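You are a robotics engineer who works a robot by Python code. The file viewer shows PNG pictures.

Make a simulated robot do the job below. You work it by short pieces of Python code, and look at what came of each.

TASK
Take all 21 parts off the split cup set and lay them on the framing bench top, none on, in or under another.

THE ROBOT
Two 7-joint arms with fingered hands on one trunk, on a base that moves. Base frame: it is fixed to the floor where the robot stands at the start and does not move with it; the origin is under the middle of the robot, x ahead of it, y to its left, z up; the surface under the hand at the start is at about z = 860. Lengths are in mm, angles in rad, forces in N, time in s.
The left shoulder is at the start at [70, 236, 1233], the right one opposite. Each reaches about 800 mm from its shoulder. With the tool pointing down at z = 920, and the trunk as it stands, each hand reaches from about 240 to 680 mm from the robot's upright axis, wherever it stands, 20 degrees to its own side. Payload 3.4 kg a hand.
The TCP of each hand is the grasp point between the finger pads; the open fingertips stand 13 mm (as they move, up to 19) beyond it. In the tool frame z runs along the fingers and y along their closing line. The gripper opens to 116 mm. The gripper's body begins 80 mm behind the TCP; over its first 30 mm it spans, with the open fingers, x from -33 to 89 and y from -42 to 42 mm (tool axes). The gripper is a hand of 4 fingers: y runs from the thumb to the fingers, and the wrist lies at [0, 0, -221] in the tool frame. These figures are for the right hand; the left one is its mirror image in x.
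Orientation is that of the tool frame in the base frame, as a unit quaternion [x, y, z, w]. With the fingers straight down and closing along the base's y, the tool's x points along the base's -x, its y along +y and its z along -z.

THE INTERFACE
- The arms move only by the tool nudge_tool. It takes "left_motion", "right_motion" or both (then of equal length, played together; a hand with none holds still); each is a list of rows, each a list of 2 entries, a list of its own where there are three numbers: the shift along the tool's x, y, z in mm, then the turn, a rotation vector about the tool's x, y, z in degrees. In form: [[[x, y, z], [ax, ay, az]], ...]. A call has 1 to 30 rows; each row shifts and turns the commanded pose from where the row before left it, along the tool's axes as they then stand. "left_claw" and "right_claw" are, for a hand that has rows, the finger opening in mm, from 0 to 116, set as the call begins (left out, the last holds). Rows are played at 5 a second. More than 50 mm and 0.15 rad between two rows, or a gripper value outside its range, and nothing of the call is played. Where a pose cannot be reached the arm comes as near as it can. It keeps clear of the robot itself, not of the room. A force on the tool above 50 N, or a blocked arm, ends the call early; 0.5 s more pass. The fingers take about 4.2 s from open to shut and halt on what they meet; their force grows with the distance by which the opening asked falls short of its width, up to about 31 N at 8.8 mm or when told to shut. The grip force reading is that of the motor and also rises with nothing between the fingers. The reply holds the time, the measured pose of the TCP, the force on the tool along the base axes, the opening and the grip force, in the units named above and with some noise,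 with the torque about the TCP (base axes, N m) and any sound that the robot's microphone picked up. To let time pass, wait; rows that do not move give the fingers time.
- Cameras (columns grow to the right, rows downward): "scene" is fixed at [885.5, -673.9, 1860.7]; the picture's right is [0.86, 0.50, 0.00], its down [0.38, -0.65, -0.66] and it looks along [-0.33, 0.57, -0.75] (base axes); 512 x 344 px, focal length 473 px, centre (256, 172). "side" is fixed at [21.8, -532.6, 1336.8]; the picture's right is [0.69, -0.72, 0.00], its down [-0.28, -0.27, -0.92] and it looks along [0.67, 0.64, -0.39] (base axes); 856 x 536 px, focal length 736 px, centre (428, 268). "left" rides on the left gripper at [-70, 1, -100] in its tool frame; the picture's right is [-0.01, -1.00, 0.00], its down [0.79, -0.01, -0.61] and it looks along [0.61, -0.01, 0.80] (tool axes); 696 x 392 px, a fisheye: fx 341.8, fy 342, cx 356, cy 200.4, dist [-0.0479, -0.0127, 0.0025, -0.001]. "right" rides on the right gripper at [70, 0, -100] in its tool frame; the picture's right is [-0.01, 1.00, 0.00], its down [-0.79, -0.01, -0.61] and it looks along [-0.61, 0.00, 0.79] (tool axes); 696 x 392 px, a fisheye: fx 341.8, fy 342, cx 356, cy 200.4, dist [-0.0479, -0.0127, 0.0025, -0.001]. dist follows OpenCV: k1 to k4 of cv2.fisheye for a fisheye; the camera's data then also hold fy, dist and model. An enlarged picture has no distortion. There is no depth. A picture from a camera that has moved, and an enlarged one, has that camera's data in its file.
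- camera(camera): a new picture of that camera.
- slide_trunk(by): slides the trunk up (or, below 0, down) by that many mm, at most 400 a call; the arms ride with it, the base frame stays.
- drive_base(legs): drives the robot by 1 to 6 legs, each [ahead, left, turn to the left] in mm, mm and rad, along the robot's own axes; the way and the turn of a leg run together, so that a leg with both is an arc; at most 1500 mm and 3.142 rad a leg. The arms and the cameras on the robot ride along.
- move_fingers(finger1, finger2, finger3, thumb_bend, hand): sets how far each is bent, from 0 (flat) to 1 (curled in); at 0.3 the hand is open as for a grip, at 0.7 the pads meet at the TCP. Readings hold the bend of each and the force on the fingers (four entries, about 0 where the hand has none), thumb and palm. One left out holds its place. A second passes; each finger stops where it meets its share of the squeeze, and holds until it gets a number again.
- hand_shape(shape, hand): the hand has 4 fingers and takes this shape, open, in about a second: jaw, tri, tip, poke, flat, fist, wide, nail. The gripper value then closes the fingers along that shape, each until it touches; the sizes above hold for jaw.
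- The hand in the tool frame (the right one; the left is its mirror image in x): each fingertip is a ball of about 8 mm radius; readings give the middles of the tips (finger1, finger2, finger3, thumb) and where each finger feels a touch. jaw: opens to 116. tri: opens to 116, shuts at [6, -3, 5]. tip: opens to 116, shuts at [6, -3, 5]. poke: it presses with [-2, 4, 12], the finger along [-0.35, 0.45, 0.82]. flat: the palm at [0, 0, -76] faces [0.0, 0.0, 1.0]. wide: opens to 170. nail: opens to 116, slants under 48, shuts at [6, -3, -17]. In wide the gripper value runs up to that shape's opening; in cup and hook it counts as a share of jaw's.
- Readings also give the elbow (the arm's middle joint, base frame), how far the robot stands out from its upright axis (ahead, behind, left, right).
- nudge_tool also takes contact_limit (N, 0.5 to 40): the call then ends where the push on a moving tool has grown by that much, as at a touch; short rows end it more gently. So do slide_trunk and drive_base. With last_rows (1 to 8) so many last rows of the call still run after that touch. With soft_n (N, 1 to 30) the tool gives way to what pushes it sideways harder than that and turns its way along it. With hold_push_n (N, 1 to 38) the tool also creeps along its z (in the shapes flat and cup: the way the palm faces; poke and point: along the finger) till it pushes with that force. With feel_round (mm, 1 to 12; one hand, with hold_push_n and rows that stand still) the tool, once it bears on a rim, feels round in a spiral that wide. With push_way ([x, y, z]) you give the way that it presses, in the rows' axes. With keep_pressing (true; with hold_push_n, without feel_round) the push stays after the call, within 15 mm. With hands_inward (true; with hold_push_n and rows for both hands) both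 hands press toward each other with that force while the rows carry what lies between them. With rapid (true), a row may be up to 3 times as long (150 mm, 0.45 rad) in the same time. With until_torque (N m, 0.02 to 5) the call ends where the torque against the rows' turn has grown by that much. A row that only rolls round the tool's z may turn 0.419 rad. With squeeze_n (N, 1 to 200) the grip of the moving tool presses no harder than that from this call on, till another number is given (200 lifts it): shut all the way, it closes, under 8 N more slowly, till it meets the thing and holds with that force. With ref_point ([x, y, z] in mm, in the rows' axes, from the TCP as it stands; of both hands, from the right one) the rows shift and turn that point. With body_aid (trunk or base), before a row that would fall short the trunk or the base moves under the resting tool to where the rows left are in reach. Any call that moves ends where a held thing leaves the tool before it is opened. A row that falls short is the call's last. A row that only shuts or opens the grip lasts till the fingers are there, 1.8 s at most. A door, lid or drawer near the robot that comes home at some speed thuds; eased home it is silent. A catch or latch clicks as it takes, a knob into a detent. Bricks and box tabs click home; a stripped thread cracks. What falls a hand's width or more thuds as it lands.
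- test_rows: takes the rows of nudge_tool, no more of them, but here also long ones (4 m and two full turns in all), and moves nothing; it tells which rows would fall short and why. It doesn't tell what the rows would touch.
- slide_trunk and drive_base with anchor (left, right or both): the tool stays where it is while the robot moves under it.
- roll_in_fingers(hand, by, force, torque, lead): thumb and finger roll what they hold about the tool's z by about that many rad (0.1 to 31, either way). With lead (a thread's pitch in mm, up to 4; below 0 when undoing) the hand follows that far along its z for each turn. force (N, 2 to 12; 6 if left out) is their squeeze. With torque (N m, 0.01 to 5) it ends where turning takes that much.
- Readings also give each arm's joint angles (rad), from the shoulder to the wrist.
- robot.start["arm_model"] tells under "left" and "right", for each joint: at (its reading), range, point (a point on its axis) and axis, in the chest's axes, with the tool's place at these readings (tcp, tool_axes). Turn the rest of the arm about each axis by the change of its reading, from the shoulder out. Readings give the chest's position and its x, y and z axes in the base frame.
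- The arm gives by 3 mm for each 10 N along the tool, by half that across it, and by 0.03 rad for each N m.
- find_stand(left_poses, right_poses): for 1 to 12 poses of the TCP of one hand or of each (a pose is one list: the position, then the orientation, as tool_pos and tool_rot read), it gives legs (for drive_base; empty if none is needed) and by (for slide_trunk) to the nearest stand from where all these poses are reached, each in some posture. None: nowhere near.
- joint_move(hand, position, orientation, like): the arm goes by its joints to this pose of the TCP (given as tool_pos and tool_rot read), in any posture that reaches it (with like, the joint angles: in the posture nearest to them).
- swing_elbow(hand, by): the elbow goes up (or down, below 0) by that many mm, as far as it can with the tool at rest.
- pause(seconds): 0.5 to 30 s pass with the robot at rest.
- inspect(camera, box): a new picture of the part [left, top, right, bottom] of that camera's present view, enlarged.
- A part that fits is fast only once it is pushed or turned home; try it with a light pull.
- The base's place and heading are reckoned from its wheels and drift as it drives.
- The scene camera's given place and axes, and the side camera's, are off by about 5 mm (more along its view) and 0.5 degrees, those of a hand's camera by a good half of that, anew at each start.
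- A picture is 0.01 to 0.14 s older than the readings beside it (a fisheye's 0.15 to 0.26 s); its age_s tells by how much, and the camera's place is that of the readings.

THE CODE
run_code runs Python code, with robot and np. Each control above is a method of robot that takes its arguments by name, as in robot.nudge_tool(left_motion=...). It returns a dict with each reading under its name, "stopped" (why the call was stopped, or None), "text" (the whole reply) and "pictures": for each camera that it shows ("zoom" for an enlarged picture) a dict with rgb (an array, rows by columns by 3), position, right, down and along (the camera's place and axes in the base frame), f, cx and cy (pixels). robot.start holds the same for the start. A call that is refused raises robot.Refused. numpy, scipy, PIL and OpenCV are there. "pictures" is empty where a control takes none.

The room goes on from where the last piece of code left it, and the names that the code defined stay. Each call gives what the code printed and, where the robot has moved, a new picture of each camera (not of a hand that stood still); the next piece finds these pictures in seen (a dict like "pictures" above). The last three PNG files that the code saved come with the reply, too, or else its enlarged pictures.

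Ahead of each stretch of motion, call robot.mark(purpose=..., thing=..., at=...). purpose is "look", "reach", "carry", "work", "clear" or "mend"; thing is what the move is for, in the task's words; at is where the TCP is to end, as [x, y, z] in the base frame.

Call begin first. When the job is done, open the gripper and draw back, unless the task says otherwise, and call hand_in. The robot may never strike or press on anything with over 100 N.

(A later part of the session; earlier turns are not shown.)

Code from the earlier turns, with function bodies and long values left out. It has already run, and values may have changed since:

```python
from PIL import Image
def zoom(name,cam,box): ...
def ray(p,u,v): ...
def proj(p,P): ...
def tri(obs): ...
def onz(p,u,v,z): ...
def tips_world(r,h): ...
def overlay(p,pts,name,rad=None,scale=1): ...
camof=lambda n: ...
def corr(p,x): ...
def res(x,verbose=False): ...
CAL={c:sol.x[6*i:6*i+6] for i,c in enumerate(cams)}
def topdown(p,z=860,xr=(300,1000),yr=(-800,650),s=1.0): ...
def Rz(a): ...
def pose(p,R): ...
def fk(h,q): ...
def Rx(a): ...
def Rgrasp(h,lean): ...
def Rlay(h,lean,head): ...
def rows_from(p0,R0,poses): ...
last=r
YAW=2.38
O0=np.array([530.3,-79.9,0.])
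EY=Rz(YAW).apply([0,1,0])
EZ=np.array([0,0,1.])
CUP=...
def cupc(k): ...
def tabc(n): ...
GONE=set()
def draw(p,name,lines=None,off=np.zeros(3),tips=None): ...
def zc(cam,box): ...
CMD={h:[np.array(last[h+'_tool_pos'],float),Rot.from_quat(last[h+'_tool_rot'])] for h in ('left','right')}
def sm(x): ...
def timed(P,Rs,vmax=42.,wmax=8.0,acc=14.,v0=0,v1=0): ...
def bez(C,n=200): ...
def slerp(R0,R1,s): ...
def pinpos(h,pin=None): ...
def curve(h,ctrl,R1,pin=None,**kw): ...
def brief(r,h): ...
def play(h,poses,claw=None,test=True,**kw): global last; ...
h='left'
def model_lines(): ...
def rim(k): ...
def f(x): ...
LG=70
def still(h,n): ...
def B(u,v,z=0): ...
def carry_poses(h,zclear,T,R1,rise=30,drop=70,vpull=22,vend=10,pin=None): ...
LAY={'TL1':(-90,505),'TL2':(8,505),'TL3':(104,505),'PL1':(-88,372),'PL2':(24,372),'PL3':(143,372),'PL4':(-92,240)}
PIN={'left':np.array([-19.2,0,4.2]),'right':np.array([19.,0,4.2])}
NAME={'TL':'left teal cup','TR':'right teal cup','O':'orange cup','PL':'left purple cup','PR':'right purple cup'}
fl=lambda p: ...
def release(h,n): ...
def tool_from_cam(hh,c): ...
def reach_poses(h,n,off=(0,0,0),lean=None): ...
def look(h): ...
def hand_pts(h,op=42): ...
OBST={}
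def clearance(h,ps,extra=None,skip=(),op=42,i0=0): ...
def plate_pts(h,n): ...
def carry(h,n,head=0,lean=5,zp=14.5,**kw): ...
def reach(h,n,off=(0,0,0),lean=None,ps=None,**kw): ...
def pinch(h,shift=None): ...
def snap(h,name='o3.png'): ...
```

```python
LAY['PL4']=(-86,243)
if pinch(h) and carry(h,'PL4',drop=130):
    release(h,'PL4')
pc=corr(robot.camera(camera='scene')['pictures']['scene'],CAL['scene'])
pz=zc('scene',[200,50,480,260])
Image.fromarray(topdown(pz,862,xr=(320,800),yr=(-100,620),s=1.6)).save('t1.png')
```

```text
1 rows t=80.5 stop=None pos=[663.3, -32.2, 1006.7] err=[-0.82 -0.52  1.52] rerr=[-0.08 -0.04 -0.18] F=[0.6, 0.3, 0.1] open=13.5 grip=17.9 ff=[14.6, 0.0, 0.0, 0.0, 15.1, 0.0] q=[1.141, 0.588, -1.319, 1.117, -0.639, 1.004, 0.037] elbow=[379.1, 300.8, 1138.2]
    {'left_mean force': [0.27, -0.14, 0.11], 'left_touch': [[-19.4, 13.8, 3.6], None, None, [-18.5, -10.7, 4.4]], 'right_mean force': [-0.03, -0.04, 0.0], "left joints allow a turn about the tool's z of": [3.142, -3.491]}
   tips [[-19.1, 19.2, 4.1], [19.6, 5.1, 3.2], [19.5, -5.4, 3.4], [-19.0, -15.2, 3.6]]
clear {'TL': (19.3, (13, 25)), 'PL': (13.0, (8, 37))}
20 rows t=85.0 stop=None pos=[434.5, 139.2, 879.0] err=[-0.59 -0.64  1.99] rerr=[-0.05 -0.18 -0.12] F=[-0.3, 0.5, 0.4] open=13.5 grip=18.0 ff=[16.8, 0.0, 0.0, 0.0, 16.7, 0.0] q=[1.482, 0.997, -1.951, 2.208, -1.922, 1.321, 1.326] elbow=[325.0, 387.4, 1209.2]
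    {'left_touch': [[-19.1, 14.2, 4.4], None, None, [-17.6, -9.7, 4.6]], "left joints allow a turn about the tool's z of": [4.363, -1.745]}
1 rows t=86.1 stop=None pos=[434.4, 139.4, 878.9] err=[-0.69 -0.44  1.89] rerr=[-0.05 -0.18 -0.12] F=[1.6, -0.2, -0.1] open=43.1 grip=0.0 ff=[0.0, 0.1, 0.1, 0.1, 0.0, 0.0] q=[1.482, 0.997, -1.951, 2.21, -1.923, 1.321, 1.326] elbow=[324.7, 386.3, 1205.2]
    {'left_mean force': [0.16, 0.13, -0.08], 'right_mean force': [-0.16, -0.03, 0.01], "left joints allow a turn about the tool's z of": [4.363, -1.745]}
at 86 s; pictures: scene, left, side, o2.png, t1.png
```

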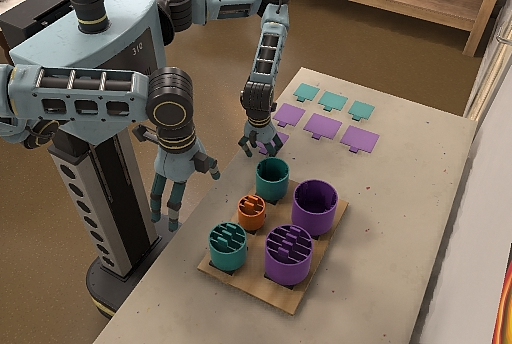

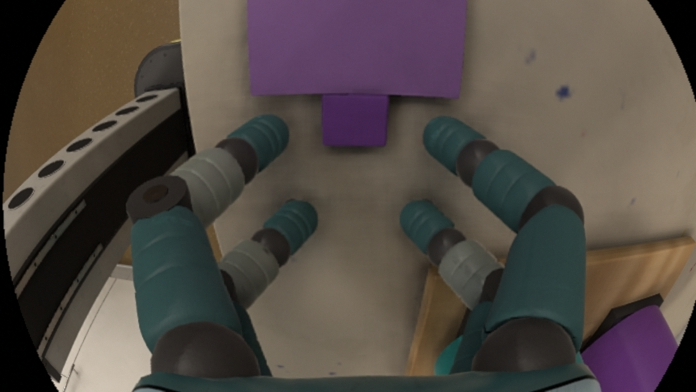

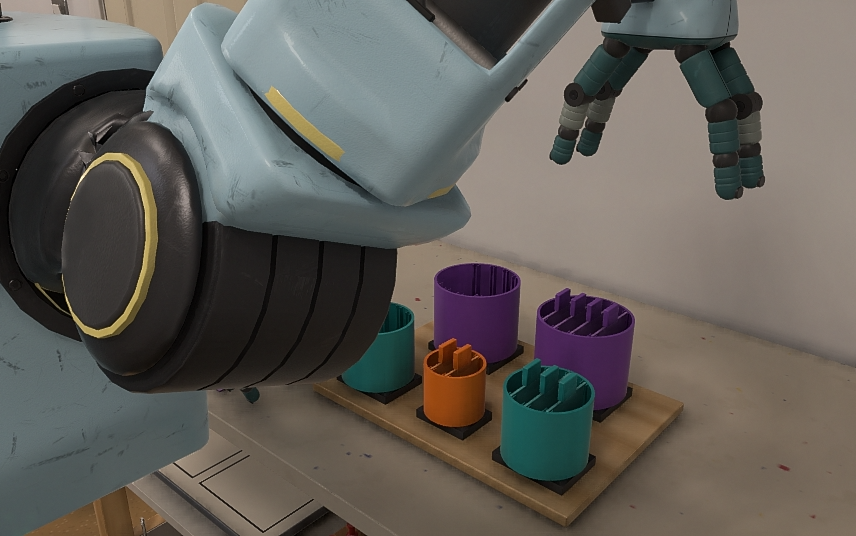

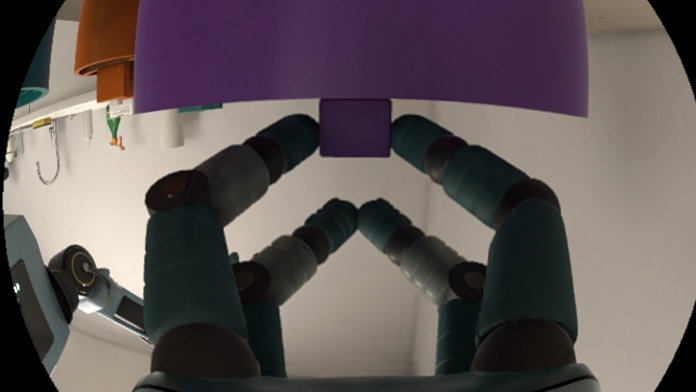

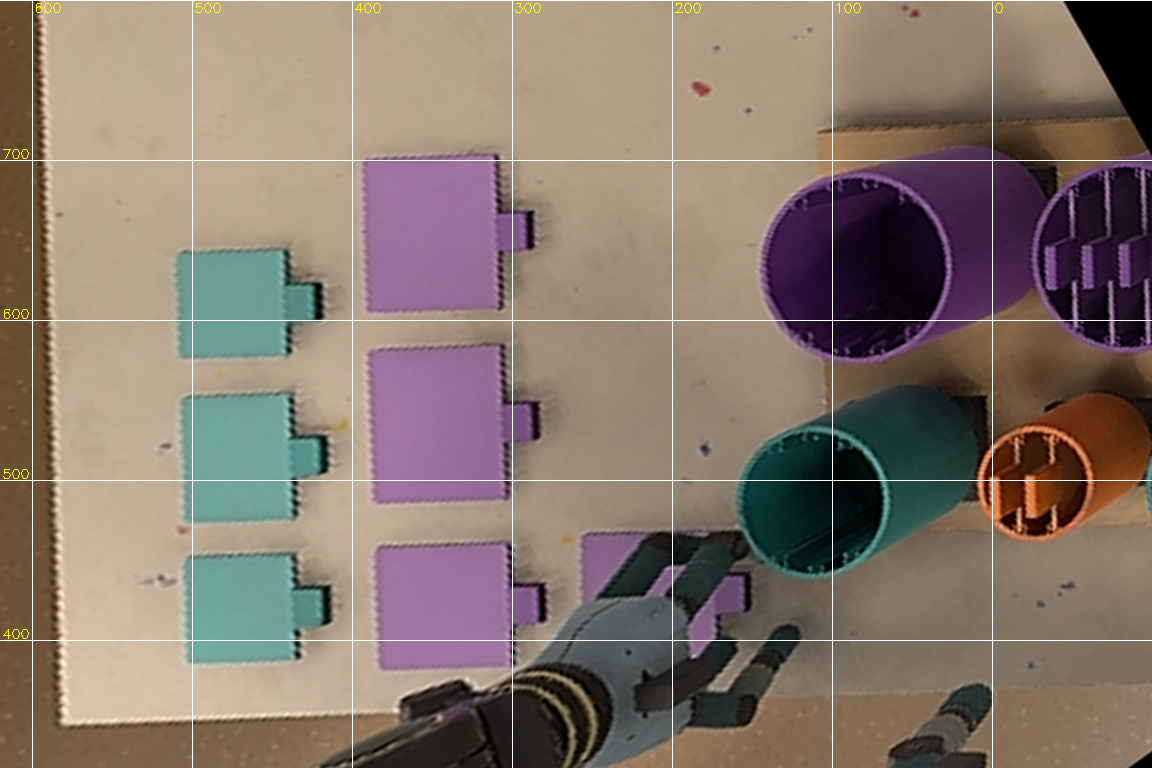

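```python
Z0=np.zeros(3)
def tipclear(h,ps,k,op):
    P=hand_pts(h,op)[:16];c=cupc(k);m=1e9
    for (a,Ra),(b,Rb) in zip(ps[:-1],ps[1:]):
        for s in (0,.25,.5,.75,1):
            W=a+(b-a)*s+slerp(Ra,Rb,[s])[0].apply(P[:,:3])
            dr=np.linalg.norm(W[:,:2]-c[:2],axis=1)-CUP[k]['R'];dz=W[:,2]-c[2]
            m=min(m,(np.where((dr>0)&(dz>0),np.hypot(dr,dz),np.maximum(dr,dz))-P[:,3]).min())
    return m
def arch(p,T,ztop,r0=45,r1=35,n=80):
    """up, over and down with rounded corners"""
    d=(T-p)*[1,1,0];D=np.linalg.norm(d);e=d/D
    a=np.array([p[0],p[1],ztop]);b=np.array([T[0],T[1],ztop])
    r0=min(r0,ztop-p[2]-.5);r1=min(r1,ztop-T[2]-.5);m=(a+b)/2
    return np.vstack([np.linspace(p,a-EZ*r0,n)[:-1],bez([a-EZ*r0,a,m],n)[:-1],bez([m,b,b-EZ*r1],n)[:-1],np.linspace(b-EZ*r1,T,n)])
def arch_poses(h,T,R1,ztop,r0=45,r1=35,vmax=42,s0=5,s1=25,vstart=None,vend=3):
    C=arch(CMD[h][0],np.array(T,float),ztop,r0,r1)
    L=np.r_[0,np.cumsum(np.linalg.norm(np.diff(C,axis=0),axis=1))];s=np.clip((L-s0)/(L[-1]-s0-s1),0,1);s=0.6*s+0.4*sm(s)
    v=np.clip(vend+0.6*(L[-1]-L),0,vmax)
    if vstart: v=np.minimum(v,vstart+0.6*L)
    return timed(C,slerp(CMD[h][1],R1,s),vmax=v)
CMD['left'][0]=CMD['left'][0]+np.array([-0.7,0,0.7])
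T=cupc('TL')+[0.5,0.7,-24]
ps=arch_poses(h,T,Rgrasp(h,0),1005,r0=60,r1=32,vmax=30)
print(len(ps),tipclear(h,ps,'TL',116),tipclear(h,ps[:10],'TL',70),clearance(h,ps,op=116))
for p,R in ps:print(p)
robot.mark(purpose='reach',thing='left teal cup',at=fl(T))
r=play(h,ps,claw=116)
p=zc('left',[150,20,560,370]);draw(p,'o1.png',tips=tips_world(last,h))
```

```text
14 11.932310854869499 4.302836116518819 {'TL': (11.9, (64, 14)), 'PL': (7.2, (49, 9))}
[434.39 139.84 884.09]
[434.39 139.84 903.18]
[434.39 139.84 931.4 ]
[435.21 138.91 959.95]
[442.95 130.12 985.65]
[ 458.79  112.12 1000.61]
[ 477.41   90.96 1004.94]
[ 496.28   69.51 1003.79]
[514.56  48.73 997.  ]
[525.9   35.84 976.22]
[526.02  35.7  956.45]
[526.02  35.7  945.27]
[526.02  35.7  938.97]
[526.02  35.7  935.8 ]
14 rows t=89.3 stop=None pos=[527.1, 36.3, 937.5] err=[1.08 0.6  1.7 ] rerr=[-0.    0.16 -0.03] F=[0.0, -0.2, 0.2] open=116.3 grip=0.0 ff=[0.1, 0.0, 0.0, 0.0, 0.0, 0.0] q=[1.566, 0.614, -1.791, 1.824, -1.634, 1.354, 1.262] elbow=[396.8, 305.8, 1226.8]
    {"left joints allow a turn about the tool's z of": [4.189, -1.745]}
at 89 s; pictures: scene, left, side, o1.png
```

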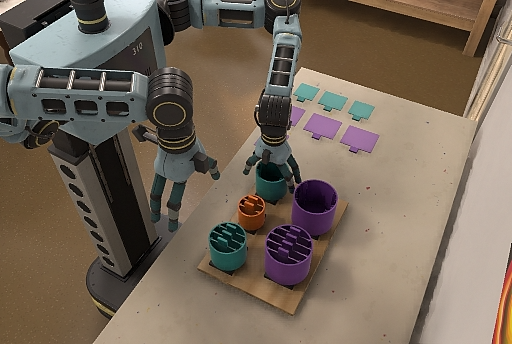

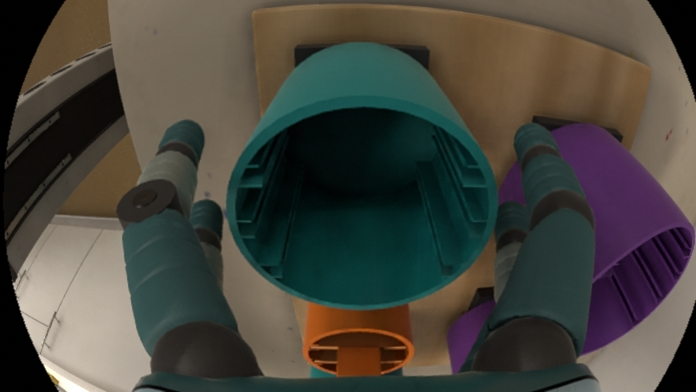

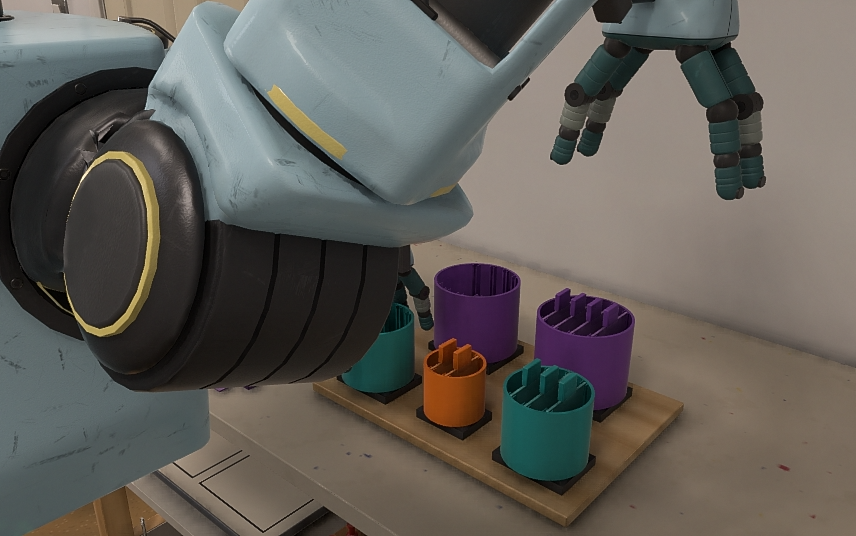

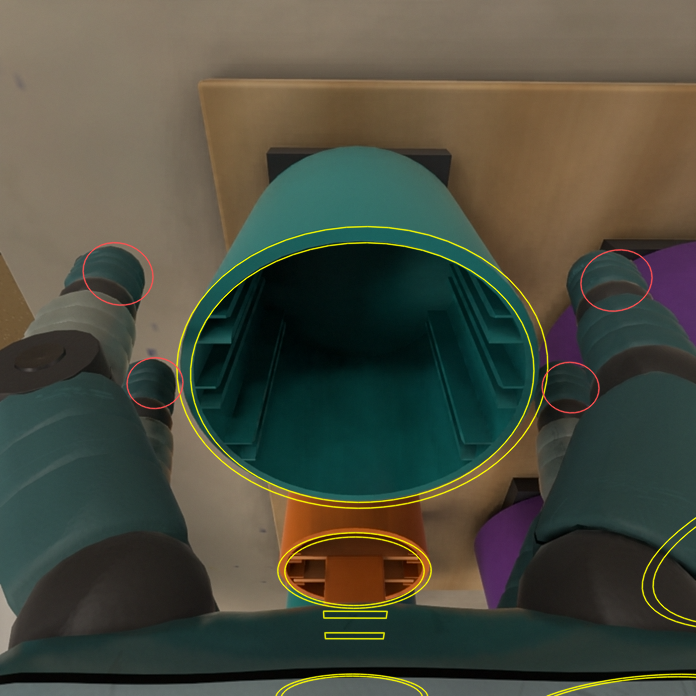

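```python
r=robot.hand_shape(shape='jaw',hand=h);brief(r,h)
r=play(h,still(h,1),claw=0,squeeze_n=20,test=False);print(r[h+'_fingertips'])
if min(np.array(r[h+'_finger forces'])[[0,1,2,4]])>2:
    p0,R0=CMD[h]
    robot.mark(purpose='work',thing='left teal cup',at=fl(p0+26*EZ))
    r=play(h,[(p0+EZ*dz,R0) for dz in (2,6,11,16,21,26)],contact_limit=15)
    p=zc('scene',[235,140,325,220]);Image.fromarray(p['rgb']).save('o1.png')
    p=zc('side',[320,300,460,420]);Image.fromarray(p['rgb']).save('o2.png');pside=p
```

```text
t=90.2 stop=None pos=[527.1, 36.4, 937.5] err=[1.08 0.7  1.7 ] rerr=[-0.    0.16 -0.03] F=[-0.3, 0.0, 0.0] open=116.3 grip=0.0 ff=[0.0, 0.0, 0.1, 0.1, 0.1, 0.0] q=[1.566, 0.614, -1.791, 1.826, -1.634, 1.354, 1.262] elbow=[396.8, 305.8, 1226.8]
1 rows t=92.7 stop=None pos=[527.4, 36.3, 937.1] err=[1.38 0.6  1.3 ] rerr=[-0.08  0.08 -0.03] F=[1.4, -0.4, -0.1] open=69.8 grip=20.8 ff=[17.8, 18.6, 18.3, 0.0, 18.3, 0.0] q=[1.564, 0.614, -1.791, 1.826, -1.635, 1.353, 1.26] elbow=[396.8, 305.8, 1226.8]
    {'left_mean force': [0.33, -0.12, 0.06], 'left_touch': [[-15.5, 39.0, 5.2], [15.9, 39.6, 4.3], [15.7, -39.4, 5.5], [-16.8, -39.1, 4.3]], 'right_mean force': [-0.13, -0.02, 0.03], "left joints allow a turn about the tool's z of": [4.189, -1.745]}
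[[-18.4, 43.9, 4.5], [19.2, 44.2, 3.8], [19.3, -44.1, 4.7], [-18.5, -42.9, 4.4]]
6 rows t=94.4 stop=None pos=[525.0, 34.4, 961.5] err=[-1.02 -1.3  -0.3 ] rerr=[-0.    0.16 -0.03] F=[0.5, 0.4, -0.5] open=69.8 grip=20.4 ff=[18.2, 18.9, 17.9, 0.0, 18.2, 0.1] q=[1.602, 0.623, -1.759, 1.843, -1.593, 1.4, 1.264] elbow=[391.2, 307.7, 1235.4]
    {'left_touch': [[-15.6, 39.6, 4.5], [15.5, 39.8, 3.9], [16.8, -38.7, 4.5], [-17.0, -39.5, 4.0]], "left joints allow a turn about the tool's z of": [4.189, -1.745]}
at 94 s; pictures: scene, left, side, o1.png, o2.png
```

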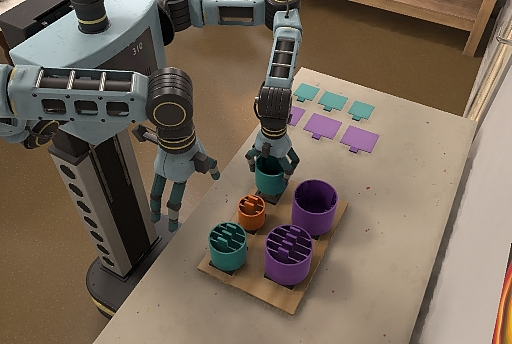

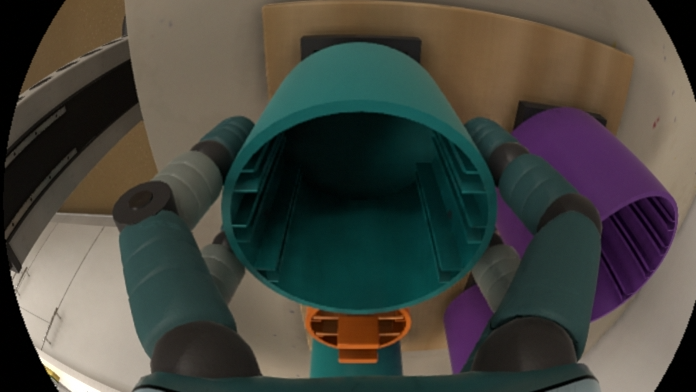

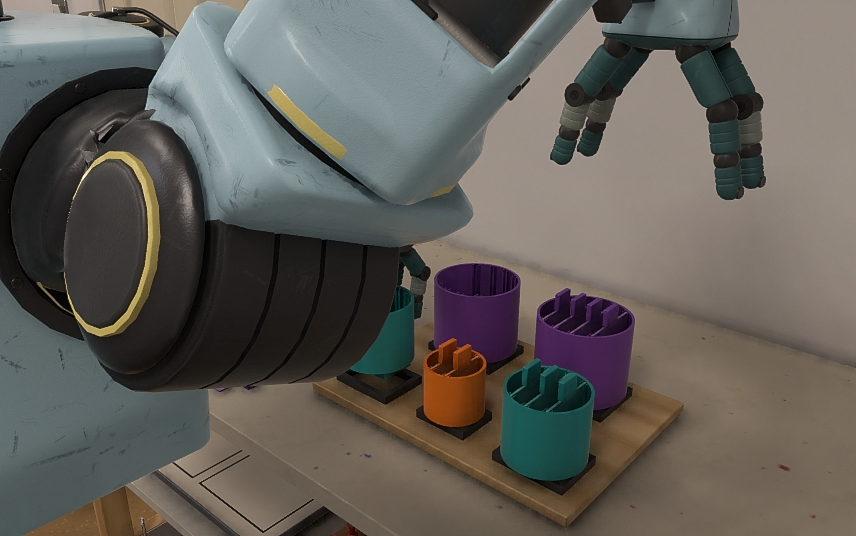

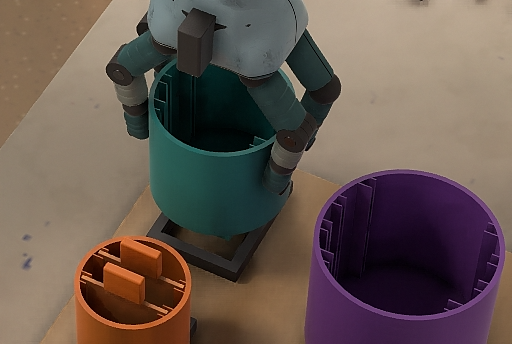

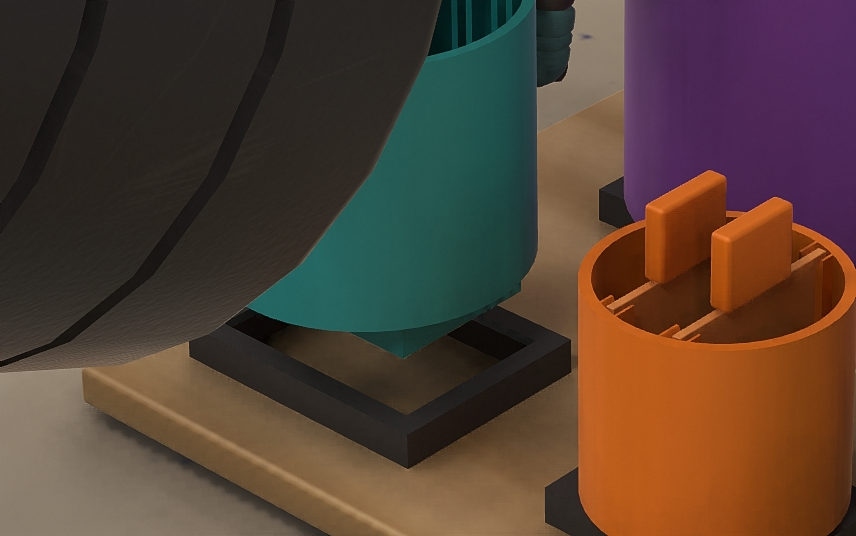

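```python
CUPLAY={'TL':(22,262),'PL':(152,262)}
zpick=935.8
T=B(*CUPLAY['TL'],zpick-15)
p0,R0=CMD[h]
C=bez([p0,p0+(T-p0)*[.35,.35,0]+6*EZ,T+EZ*48,T+6*EZ]);L=np.r_[0,np.cumsum(np.linalg.norm(np.diff(C,axis=0),axis=1))]
ps=timed(C,slerp(R0,R0,np.zeros(len(C))),vmax=np.clip(5+0.6*(L[-1]-L),0,36))
for p,R in ps:print(Rz(-YAW).apply(p-O0)-[0,0,zpick-875])
robot.mark(purpose='carry',thing='left teal cup',at=fl(T))
r=play(h,ps)
r=play(h,[(T+EZ*dz,R0) for dz in (3.5,1.5,0,-1.5,-3,-4.5)],contact_limit=3,test=False)
GONE.add('TL')
```

```text
[  1.52 122.44 901.74]
[  4.5  142.75 903.32]
[  9.32 175.59 903.94]
[ 14.48 210.73 901.1 ]
[ 18.98 241.45 892.59]
[ 21.27 257.01 880.92]
[ 21.93 261.5  871.09]
[ 22. 262. 866.]
8 rows t=96.5 stop=None pos=[541.9, 184.1, 927.9] err=[0.5  1.31 1.1 ] rerr=[-0.    0.16 -0.03] F=[-0.8, -0.2, -1.5] open=69.8 grip=20.5 ff=[18.1, 18.8, 17.7, 0.0, 17.9, 0.0] q=[1.581, 1.007, -1.838, 1.854, -1.639, 1.321, 0.897] elbow=[324.4, 387.7, 1227.5]
    {'left_touch': [[-15.8, 39.0, 4.9], [15.7, 40.2, 3.6], [16.3, -39.6, 5.7], [-16.6, -39.2, 4.1]], "left joints allow a turn about the tool's z of": [3.84, -2.094]}
6 rows t=98.1 stop=stopped in row 6 (left hand): the force on the tool changed by as much as was asked; the commanded pose now lies on the row's line, as far along as the tool got pos=[541.2, 182.8, 921.2] err=[-0.2   0.01  4.9 ] rerr=[-0.09  0.24 -0.03] F=[-0.4, -0.5, -0.6] open=69.8 grip=19.5 ff=[18.3, 19.1, 17.7, 0.0, 18.2, 0.0] q=[1.567, 1.0, -1.84, 1.847, -1.646, 1.311, 0.899] elbow=[324.6, 385.2, 1223.0]
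    {'left_touch': [[-16.2, 39.0, 5.3], [15.3, 39.4, 5.8], [16.0, -39.6, 3.8], [-17.1, -39.3, 4.1]], "left joints allow a turn about the tool's z of": [3.84, -2.094], 'stopped in row 6 (left hand)': "the force on the tool changed by as much as was asked; the commanded pose now lies on the row's line, as far along as the tool got"}
at 98 s; pictures: scene, left, side
```

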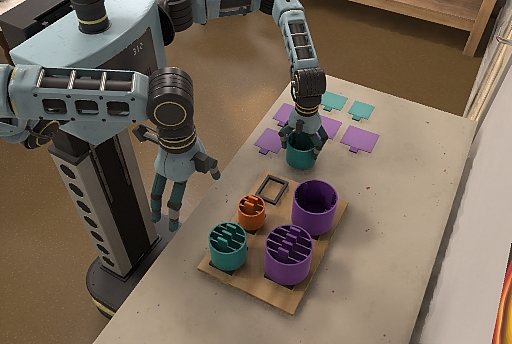

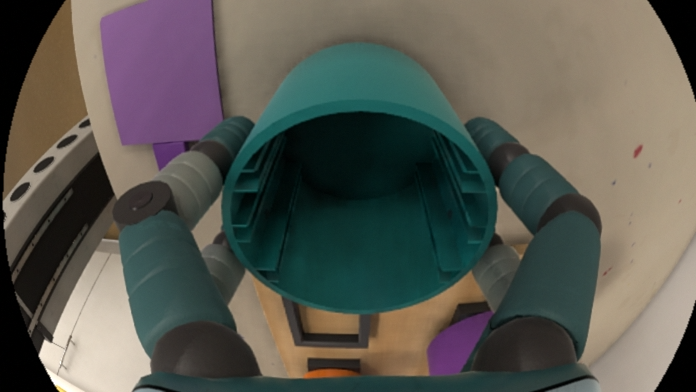

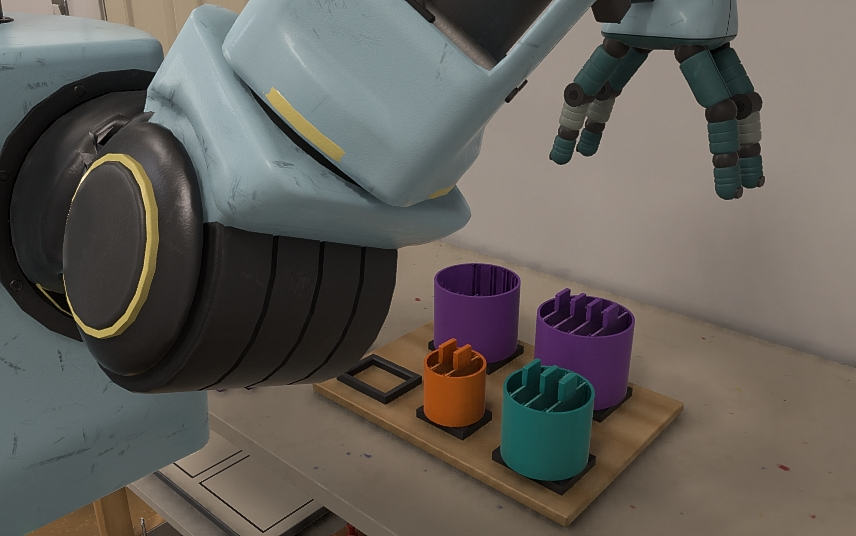

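```python
CMD[h]=[CMD[h][0]-[0,0,0.7],Rgrasp(h,0)]
OBST['TLb']=(B(*CUPLAY['TL'],945),43)
p0,R0=CMD[h]
robot.mark(purpose='clear',thing='left teal cup',at=fl(p0))
r=play(h,still(h,1),claw=116,test=False)
T=cupc('PL')+[1.0,0.3,-12]
ps=arch_poses(h,T,Rgrasp(h,0),1022,r0=45,r1=28,vmax=36)
print(len(ps),clearance(h,ps,op=116))
for p,R in ps:print(p)
snap(h)
robot.mark(purpose='reach',thing='left purple cup',at=fl(T))
r=play(h,ps)
```

```text
1 rows t=99.4 stop=None pos=[541.3, 182.8, 921.4] err=[0.1 0.  0.9] rerr=[-0.    0.16 -0.03] F=[0.4, -0.2, 0.0] open=114.9 grip=0.1 ff=[0.0, 0.0, 0.0, 0.0, 0.1, 0.1] q=[1.569, 1.0, -1.84, 1.847, -1.648, 1.309, 0.901] elbow=[327.6, 384.9, 1226.1]
    {'left_mean force': [-0.12, 0.18, 0.08], 'right_mean force': [0.06, -0.06, 0.26], "left joints allow a turn about the tool's z of": [3.84, -2.094]}
14 {'PL': (6.6, (52, 12)), 'TLb': (16.6, (0, 10))}
[541.2  182.8  926.92]
[541.2 182.8 946.2]
[541.21 182.79 977.68]
[ 550.81  168.38 1005.7 ]
[ 568.74  141.49 1017.21]
[ 587.72  113.02 1021.31]
[ 606.85   84.34 1021.95]
[ 625.96   55.67 1020.59]
[ 644.91   27.25 1016.03]
[ 660.68    3.61 1002.8 ]
[662.47   0.92 983.31]
[662.47   0.92 971.9 ]
[662.47   0.92 965.47]
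[662.47   0.92 962.2 ]
14 rows t=103.5 stop=None pos=[662.8, 0.9, 962.5] err=[ 0.33 -0.02  0.3 ] rerr=[ 0.   -0.16 -0.11] F=[0.3, 0.4, 0.1] open=114.5 grip=0.0 ff=[0.0, 0.1, 0.0, 0.0, 0.0, 0.0] q=[1.56, 0.202, -1.723, 1.0, -1.499, 1.431, 0.838] elbow=[425.7, 198.6, 1225.9]
    {"left joints allow a turn about the tool's z of": [3.84, -2.094]}
at 104 s; pictures: scene, left, side, o3.png
```

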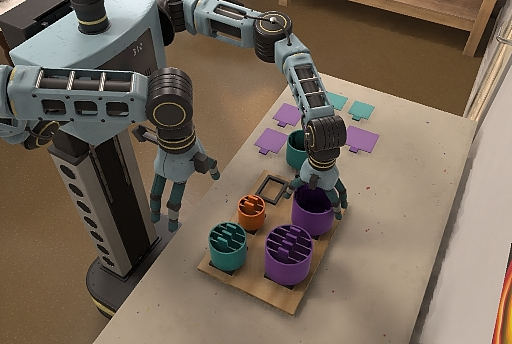

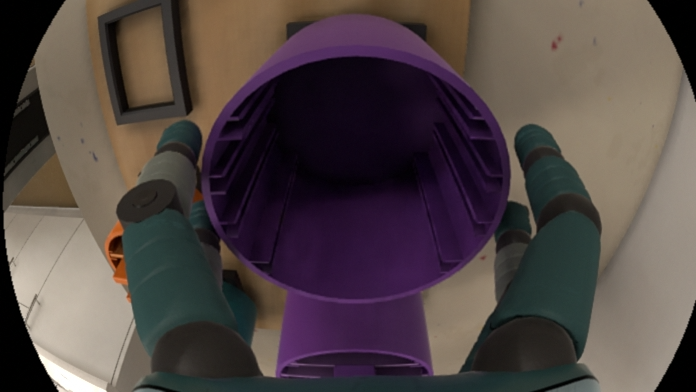

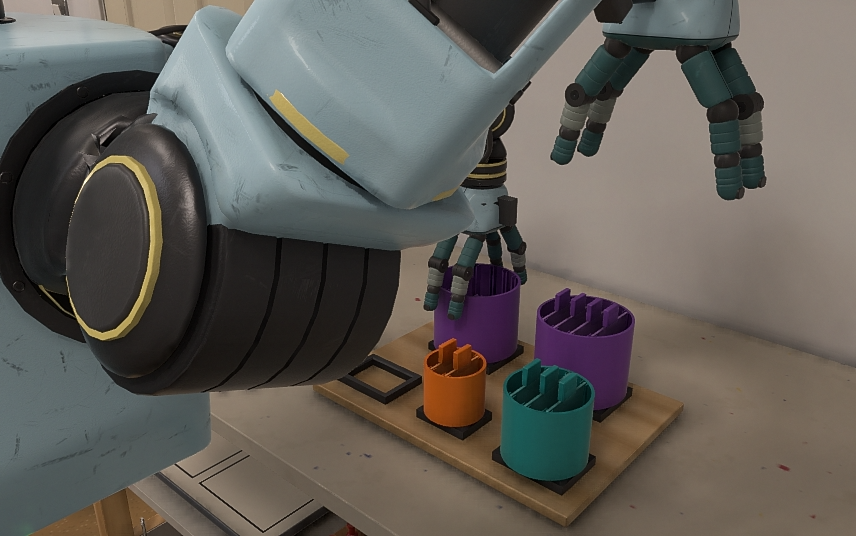

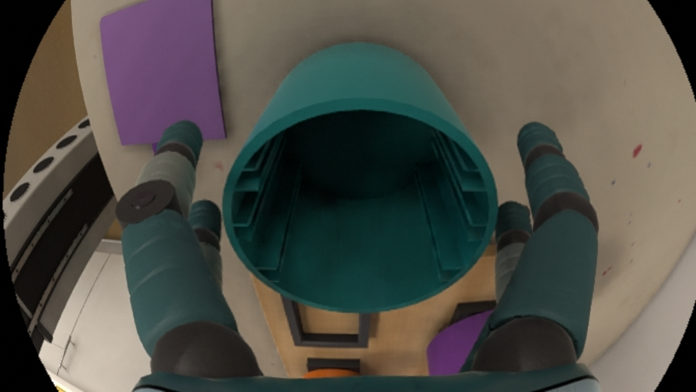

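```python
def cup_move(h,k,R1=None,lift=32,shift=None):
    ps=still(h,1) if shift is None else [(CMD[h][0]+np.array(shift),CMD[h][1])]*6
    r=play(h,ps,claw=0,squeeze_n=18,test=False);print(r[h+'_fingertips'])
    if min(np.array(r[h+'_finger forces'])[[0,1,2,4]])<2: return False
    p0,R0=CMD[h];R1=R0 if R1 is None else R1
    T=B(*CUPLAY[k],p0[2]-15)
    ps=arch_poses(h,T+4*EZ,R1,p0[2]+lift,r0=lift-17,r1=22,vmax=36,vstart=3,vend=5,s0=22,s1=10)
    for p,R in ps:print(Rz(-YAW).apply(p-O0)-[0,0,p0[2]-875])
    robot.mark(purpose='carry',thing=NAME[k],at=fl(T))
    r=play(h,ps)
    if r['stopped']: return False
    r=play(h,[(T+EZ*dz,R1) for dz in (2,0.5,-1,-2.5,-4,-5.5)],contact_limit=3,test=False)
    if r['stopped']: CMD[h]=[CMD[h][0]-[0,0,0.7],R1]
    GONE.add(k);OBST[k+'b']=(B(*CUPLAY[k],CUP[k]['z']-15),CUP[k]['R'])
    return True
print(cup_move(h,'PL'))
```

```text
1 rows t=104.8 stop=None pos=[662.8, 0.9, 963.0] err=[ 0.33 -0.02  0.8 ] rerr=[-0.08 -0.24 -0.11] F=[0.3, -0.1, 1.6] open=95.9 grip=17.8 ff=[17.0, 19.3, 16.8, 0.0, 19.9, 0.1] q=[1.562, 0.202, -1.723, 1.002, -1.497, 1.433, 0.836] elbow=[429.0, 196.6, 1226.5]
    {'left_mean force': [-0.02, -0.13, 0.21], 'left_touch': [[-16.2, 51.4, -10.6], [18.1, 50.9, -10.1], [16.1, -50.4, -11.3], [-17.2, -48.5, 2.7]], 'right_mean force': [-0.05, 0.04, -0.02], "left joints allow a turn about the tool's z of": [3.84, -2.094]}
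[[-19.1, 57.6, 4.9], [19.5, 57.6, 5.7], [18.3, -55.5, 6.1], [-19.2, -54.2, 5.1]]
[135.41  75.26 878.27]
[135.41  75.26 884.63]
[135.54  76.71 895.5 ]
[137.16  94.9  902.6 ]
[139.92 126.01 905.96]
[142.95 160.09 906.97]
[145.98 194.18 906.52]
[148.99 228.13 903.52]
[151.47 256.08 894.68]
[152.   262.   878.94]
[152.   262.   868.82]
[152. 262. 864.]
12 rows t=108.7 stop=None pos=[671.7, 188.9, 952.8] err=[0.41 0.71 1.6 ] rerr=[-0.08 -0.08  0.05] F=[0.6, 0.0, -1.9] open=95.8 grip=18.2 ff=[17.2, 19.3, 16.2, 0.0, 20.2, 0.1] q=[1.545, 0.637, -1.719, 1.147, -1.524, 1.408, 0.552] elbow=[392.3, 311.4, 1221.0]
    {'left_touch': [[-16.1, 51.3, -10.8], [17.6, 51.2, -10.8], [15.7, -49.2, -11.6], [-17.3, -49.0, 1.1]], "left joints allow a turn about the tool's z of": [3.491, -2.443]}
6 rows t=110.2 stop=stopped in row 5 (left hand): the force on the tool changed by as much as was asked; the commanded pose now lies on the row's line, as far along as the tool got pos=[673.6, 189.2, 949.1] err=[2.31 1.01 7.4 ] rerr=[-0.08 -0.08  0.05] F=[0.0, -0.6, -0.3] open=95.8 grip=18.0 ff=[17.4, 19.5, 16.9, 0.0, 20.9, 0.0] q=[1.538, 0.634, -1.719, 1.141, -1.525, 1.401, 0.55] elbow=[392.3, 309.4, 1222.0]
    {'left_touch': [[-16.6, 50.9, -11.0], [17.5, 50.5, -10.9], [15.7, -49.5, -10.6], [-16.9, -50.0, 1.7]], "left joints allow a turn about the tool's z of": [3.491, -2.443], 'stopped in row 5 (left hand)': "the force on the tool changed by as much as was asked; the commanded pose now lies on the row's line, as far along as the tool got"}
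True
at 110 s; pictures: scene, left, side
```

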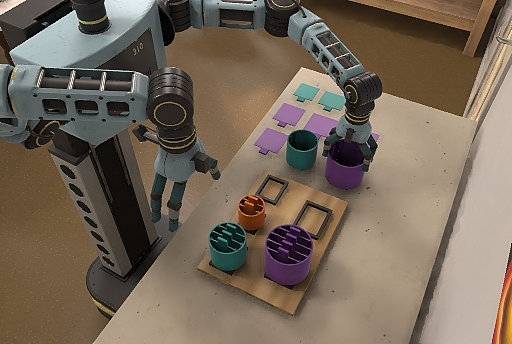

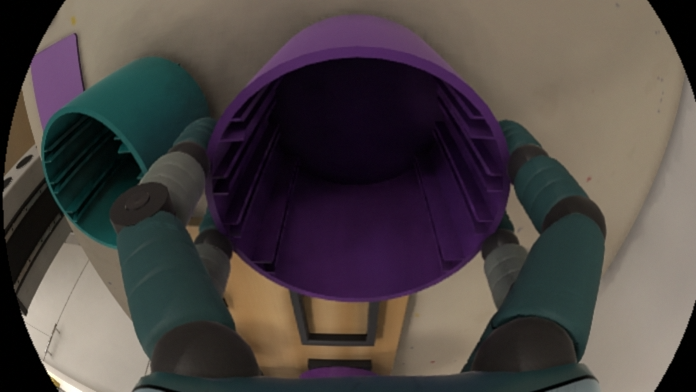

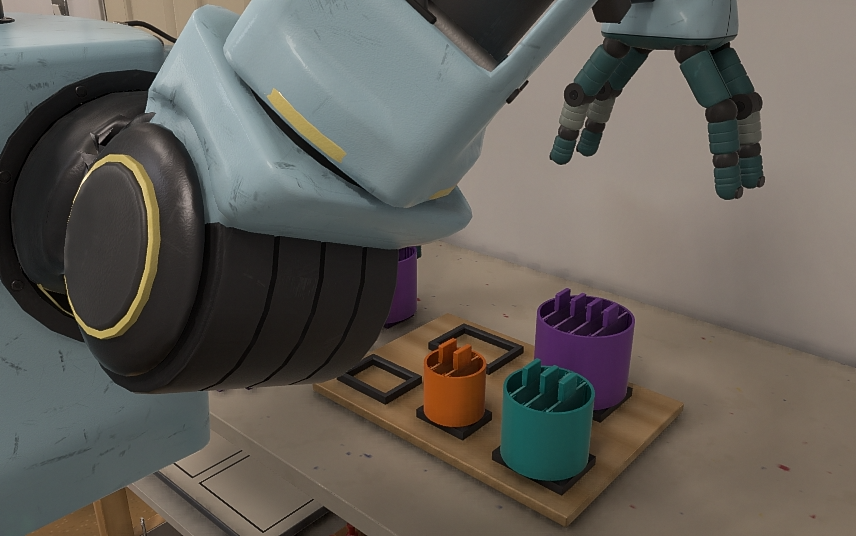

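```python
CMD[h][0]=np.array([672.3,188.7,948.0])
p0,R0=CMD[h]
robot.mark(purpose='clear',thing='left purple cup',at=fl(p0+42*EZ))
r=robot.hand_shape(shape='tip',hand=h);brief(r,h)
r=play(h,[(p0+EZ*z,R0) for z in (6,20,35,42)])
def reach_poses2(h,n,ctrl,off=(0,0,0),s0=5,vmax=42):
    G=tabc(n)+1.5*EZ+np.array(off);R1=Rgrasp(h,LG);p=pinpos(h)
    C=bez([p]+[np.array(c,float) for c in ctrl]+[G],240)
    L=np.r_[0,np.cumsum(np.linalg.norm(np.diff(C,axis=0),axis=1))];s=np.clip((L-s0)/(L[-1]-s0-20),0,1);s=0.6*s+0.4*sm(s)
    Rs=slerp(CMD[h][1],R1,s)
    return timed(C-Rs.apply(PIN[h]),Rs,vmax=np.clip(3+0.75*(L[-1]-L),0,vmax))
p=pinpos(h);G=tabc('O1')
ps=reach_poses2(h,'O1',[p+[-20,-40,35],G+[30,110,75],G+EY*45+EZ*40],off=(0.3,0.3,0.6))
print(clearance(h,ps[:8],op=116))
r=reach(h,'O1',ps=ps,claw=42);look(h)
```

```text
t=111.2 stop=None pos=[673.8, 189.7, 948.9] err=[1.5 1.  0.9] rerr=[-0.08  0.08  0.05] F=[-0.5, 0.5, 1.0] open=114.7 grip=0.0 ff=[0.1, 0.0, 0.0, 0.1, 0.0, 0.0] q=[1.538, 0.634, -1.719, 1.14, -1.525, 1.403, 0.548] elbow=[392.3, 309.4, 1222.0]
4 rows t=112.5 stop=None pos=[671.0, 187.9, 991.1] err=[-1.3 -0.8  1.1] rerr=[ 0.   -0.16  0.05] F=[-1.3, 0.5, -0.6] open=114.9 grip=0.0 ff=[0.1, 0.0, 0.0, 0.1, 0.0, 0.1] q=[1.607, 0.653, -1.693, 1.171, -1.506, 1.484, 0.559] elbow=[387.0, 319.0, 1235.9]
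    {"left joints allow a turn about the tool's z of": [3.491, -2.443]}
{'PLb': (24.7, (0, 0))}
clear {'O': (4.2, (64, 0)), 'TLb': (27.3, (46, 17)), 'PLb': (22.1, (0, 0)), 'O1': (14.7, (63, 4)), 'O2': (20.9, (64, 4))}
14 rows t=115.6 stop=None pos=[530.0, -71.9, 977.3] err=[-0.29  0.33  1.02] rerr=[-0.24  0.08  0.14] F=[0.2, 0.6, -0.3] open=41.2 grip=0.1 ff=[0.0, 0.1, 0.0, 0.1, 0.0, 0.0] q=[0.937, 0.855, -1.356, 1.787, -0.817, 0.597, 0.199] elbow=[323.7, 355.9, 1116.4]
    {"left joints allow a turn about the tool's z of": [3.316, -4.014]}
pinch-tab [-0.    0.55  3.11]
at 116 s; pictures: scene, left, side, o1.png
```

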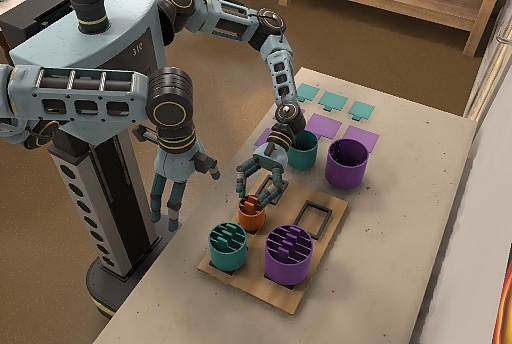

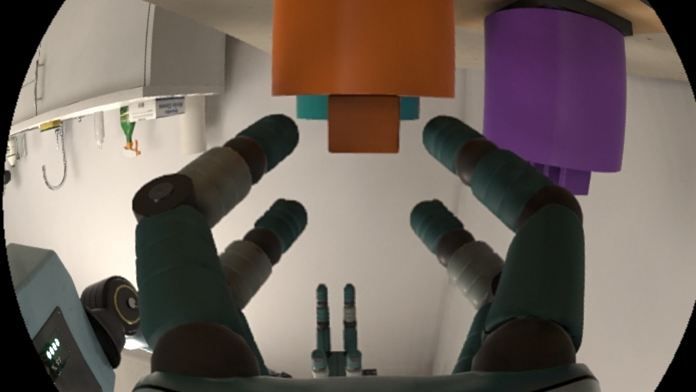

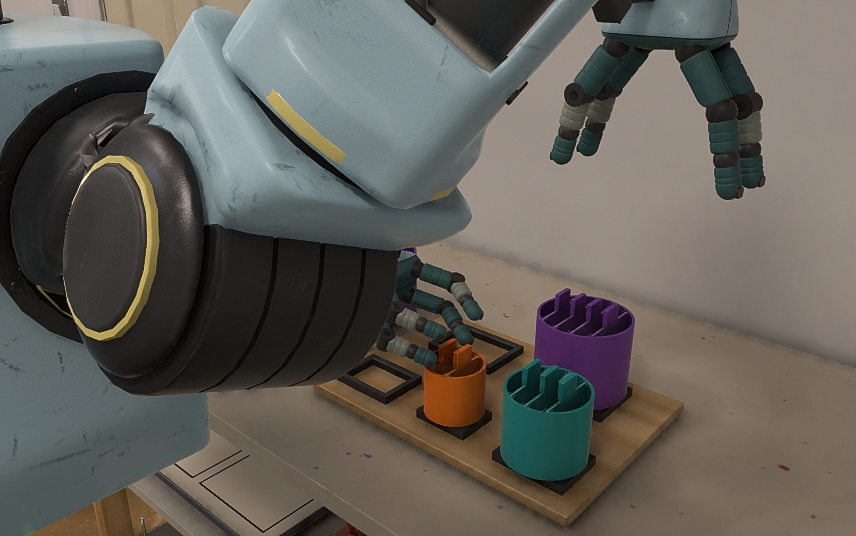

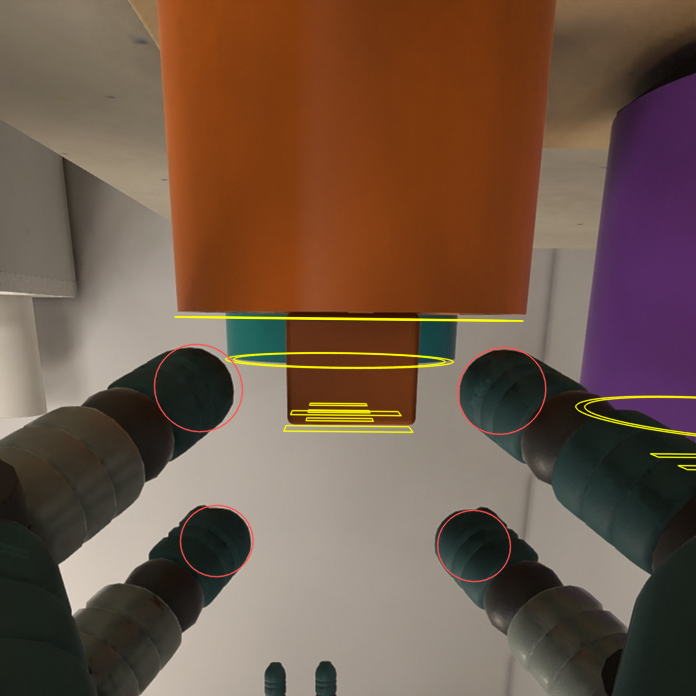

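```python
LAY['O1']=(-104,146);LAY['O2']=(-104,50)
if pinch(h) and carry(h,'O1',drop=90):
    release(h,'O1');snap(h)
    p=pinpos(h);G=tabc('O2')
    ps=reach_poses2(h,'O2',[p+EZ*80,(p+G)/2*[1,1,0]+EZ*(G[2]+35)+EY*10,G+EY*35+EZ*35],off=(1.0,0.5,0))
    r=reach(h,'O2',ps=ps);look(h)
```

```text
1 rows t=118.0 stop=None pos=[529.9, -72.1, 977.3] err=[-0.39  0.13  1.02] rerr=[-0.3   0.01  0.18] F=[0.2, -0.3, 0.2] open=14.2 grip=17.8 ff=[17.4, 0.0, 0.0, 0.0, 17.6, 0.1] q=[0.939, 0.855, -1.356, 1.787, -0.817, 0.597, 0.199] elbow=[323.7, 355.9, 1116.4]
    {'left_mean force': [-0.09, 0.05, 0.07], 'left_touch': [[-19.3, 12.6, 3.2], None, None, [-18.9, -12.5, 3.5]], 'right_mean force': [-0.14, 0.17, -0.03], "left joints allow a turn about the tool's z of": [3.316, -4.014]}
   tips [[-19.3, 17.4, 4.0], [19.7, 4.9, 3.3], [19.5, -5.2, 2.6], [-19.2, -17.1, 3.4]]
clear {'O': (17.1, (0, 25)), 'O2': (16.2, (0, 31))}
18 rows t=122.7 stop=None pos=[420.5, 41.6, 876.3] err=[-0.64 -0.58 -0.71] rerr=[-0.13 -0.27  0.12] F=[0.0, -0.7, 0.3] open=14.2 grip=17.7 ff=[17.4, 0.1, 0.1, 0.0, 17.6, 0.1] q=[1.504, 0.618, -1.963, 2.133, -1.861, 1.328, 1.623] elbow=[391.9, 306.8, 1203.7]
    {'left_touch': [[-19.2, 12.4, 3.8], None, None, [-18.9, -12.1, 4.2]], "left joints allow a turn about the tool's z of": [4.538, -1.396]}
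1 rows t=123.9 stop=None pos=[420.9, 42.1, 875.9] err=[-0.24 -0.08 -1.11] rerr=[-0.13 -0.27  0.12] F=[0.4, -0.1, -0.2] open=41.5 grip=0.1 ff=[0.0, 0.0, 0.0, 0.0, 0.1, 0.0] q=[1.503, 0.62, -1.963, 2.133, -1.862, 1.326, 1.621] elbow=[391.9, 306.8, 1203.7]
    {'left_mean force': [0.15, 0.16, -0.1], 'right_mean force': [-0.03, 0.08, -0.14], "left joints allow a turn about the tool's z of": [4.538, -1.396]}
clear {'O': (3.6, (69, 0)), 'O2': (14.0, (69, 4))}
15 rows t=127.4 stop=None pos=[533.3, -91.1, 975.1] err=[ 1.48  0.91 -0.58] rerr=[-0.18 -0.33  0.12] F=[0.1, 1.0, 0.1] open=41.5 grip=0.1 ff=[0.0, 0.0, 0.0, 0.0, 0.1, 0.0] q=[0.974, 0.801, -1.396, 1.768, -0.836, 0.56, 0.225] elbow=[330.3, 345.1, 1117.5]
    {"left joints allow a turn about the tool's z of": [3.491, -4.014]}
pinch-tab [2.64 1.24 0.91]
at 127 s; pictures: scene, left, side, o2.png, o3.png, o1.png
```

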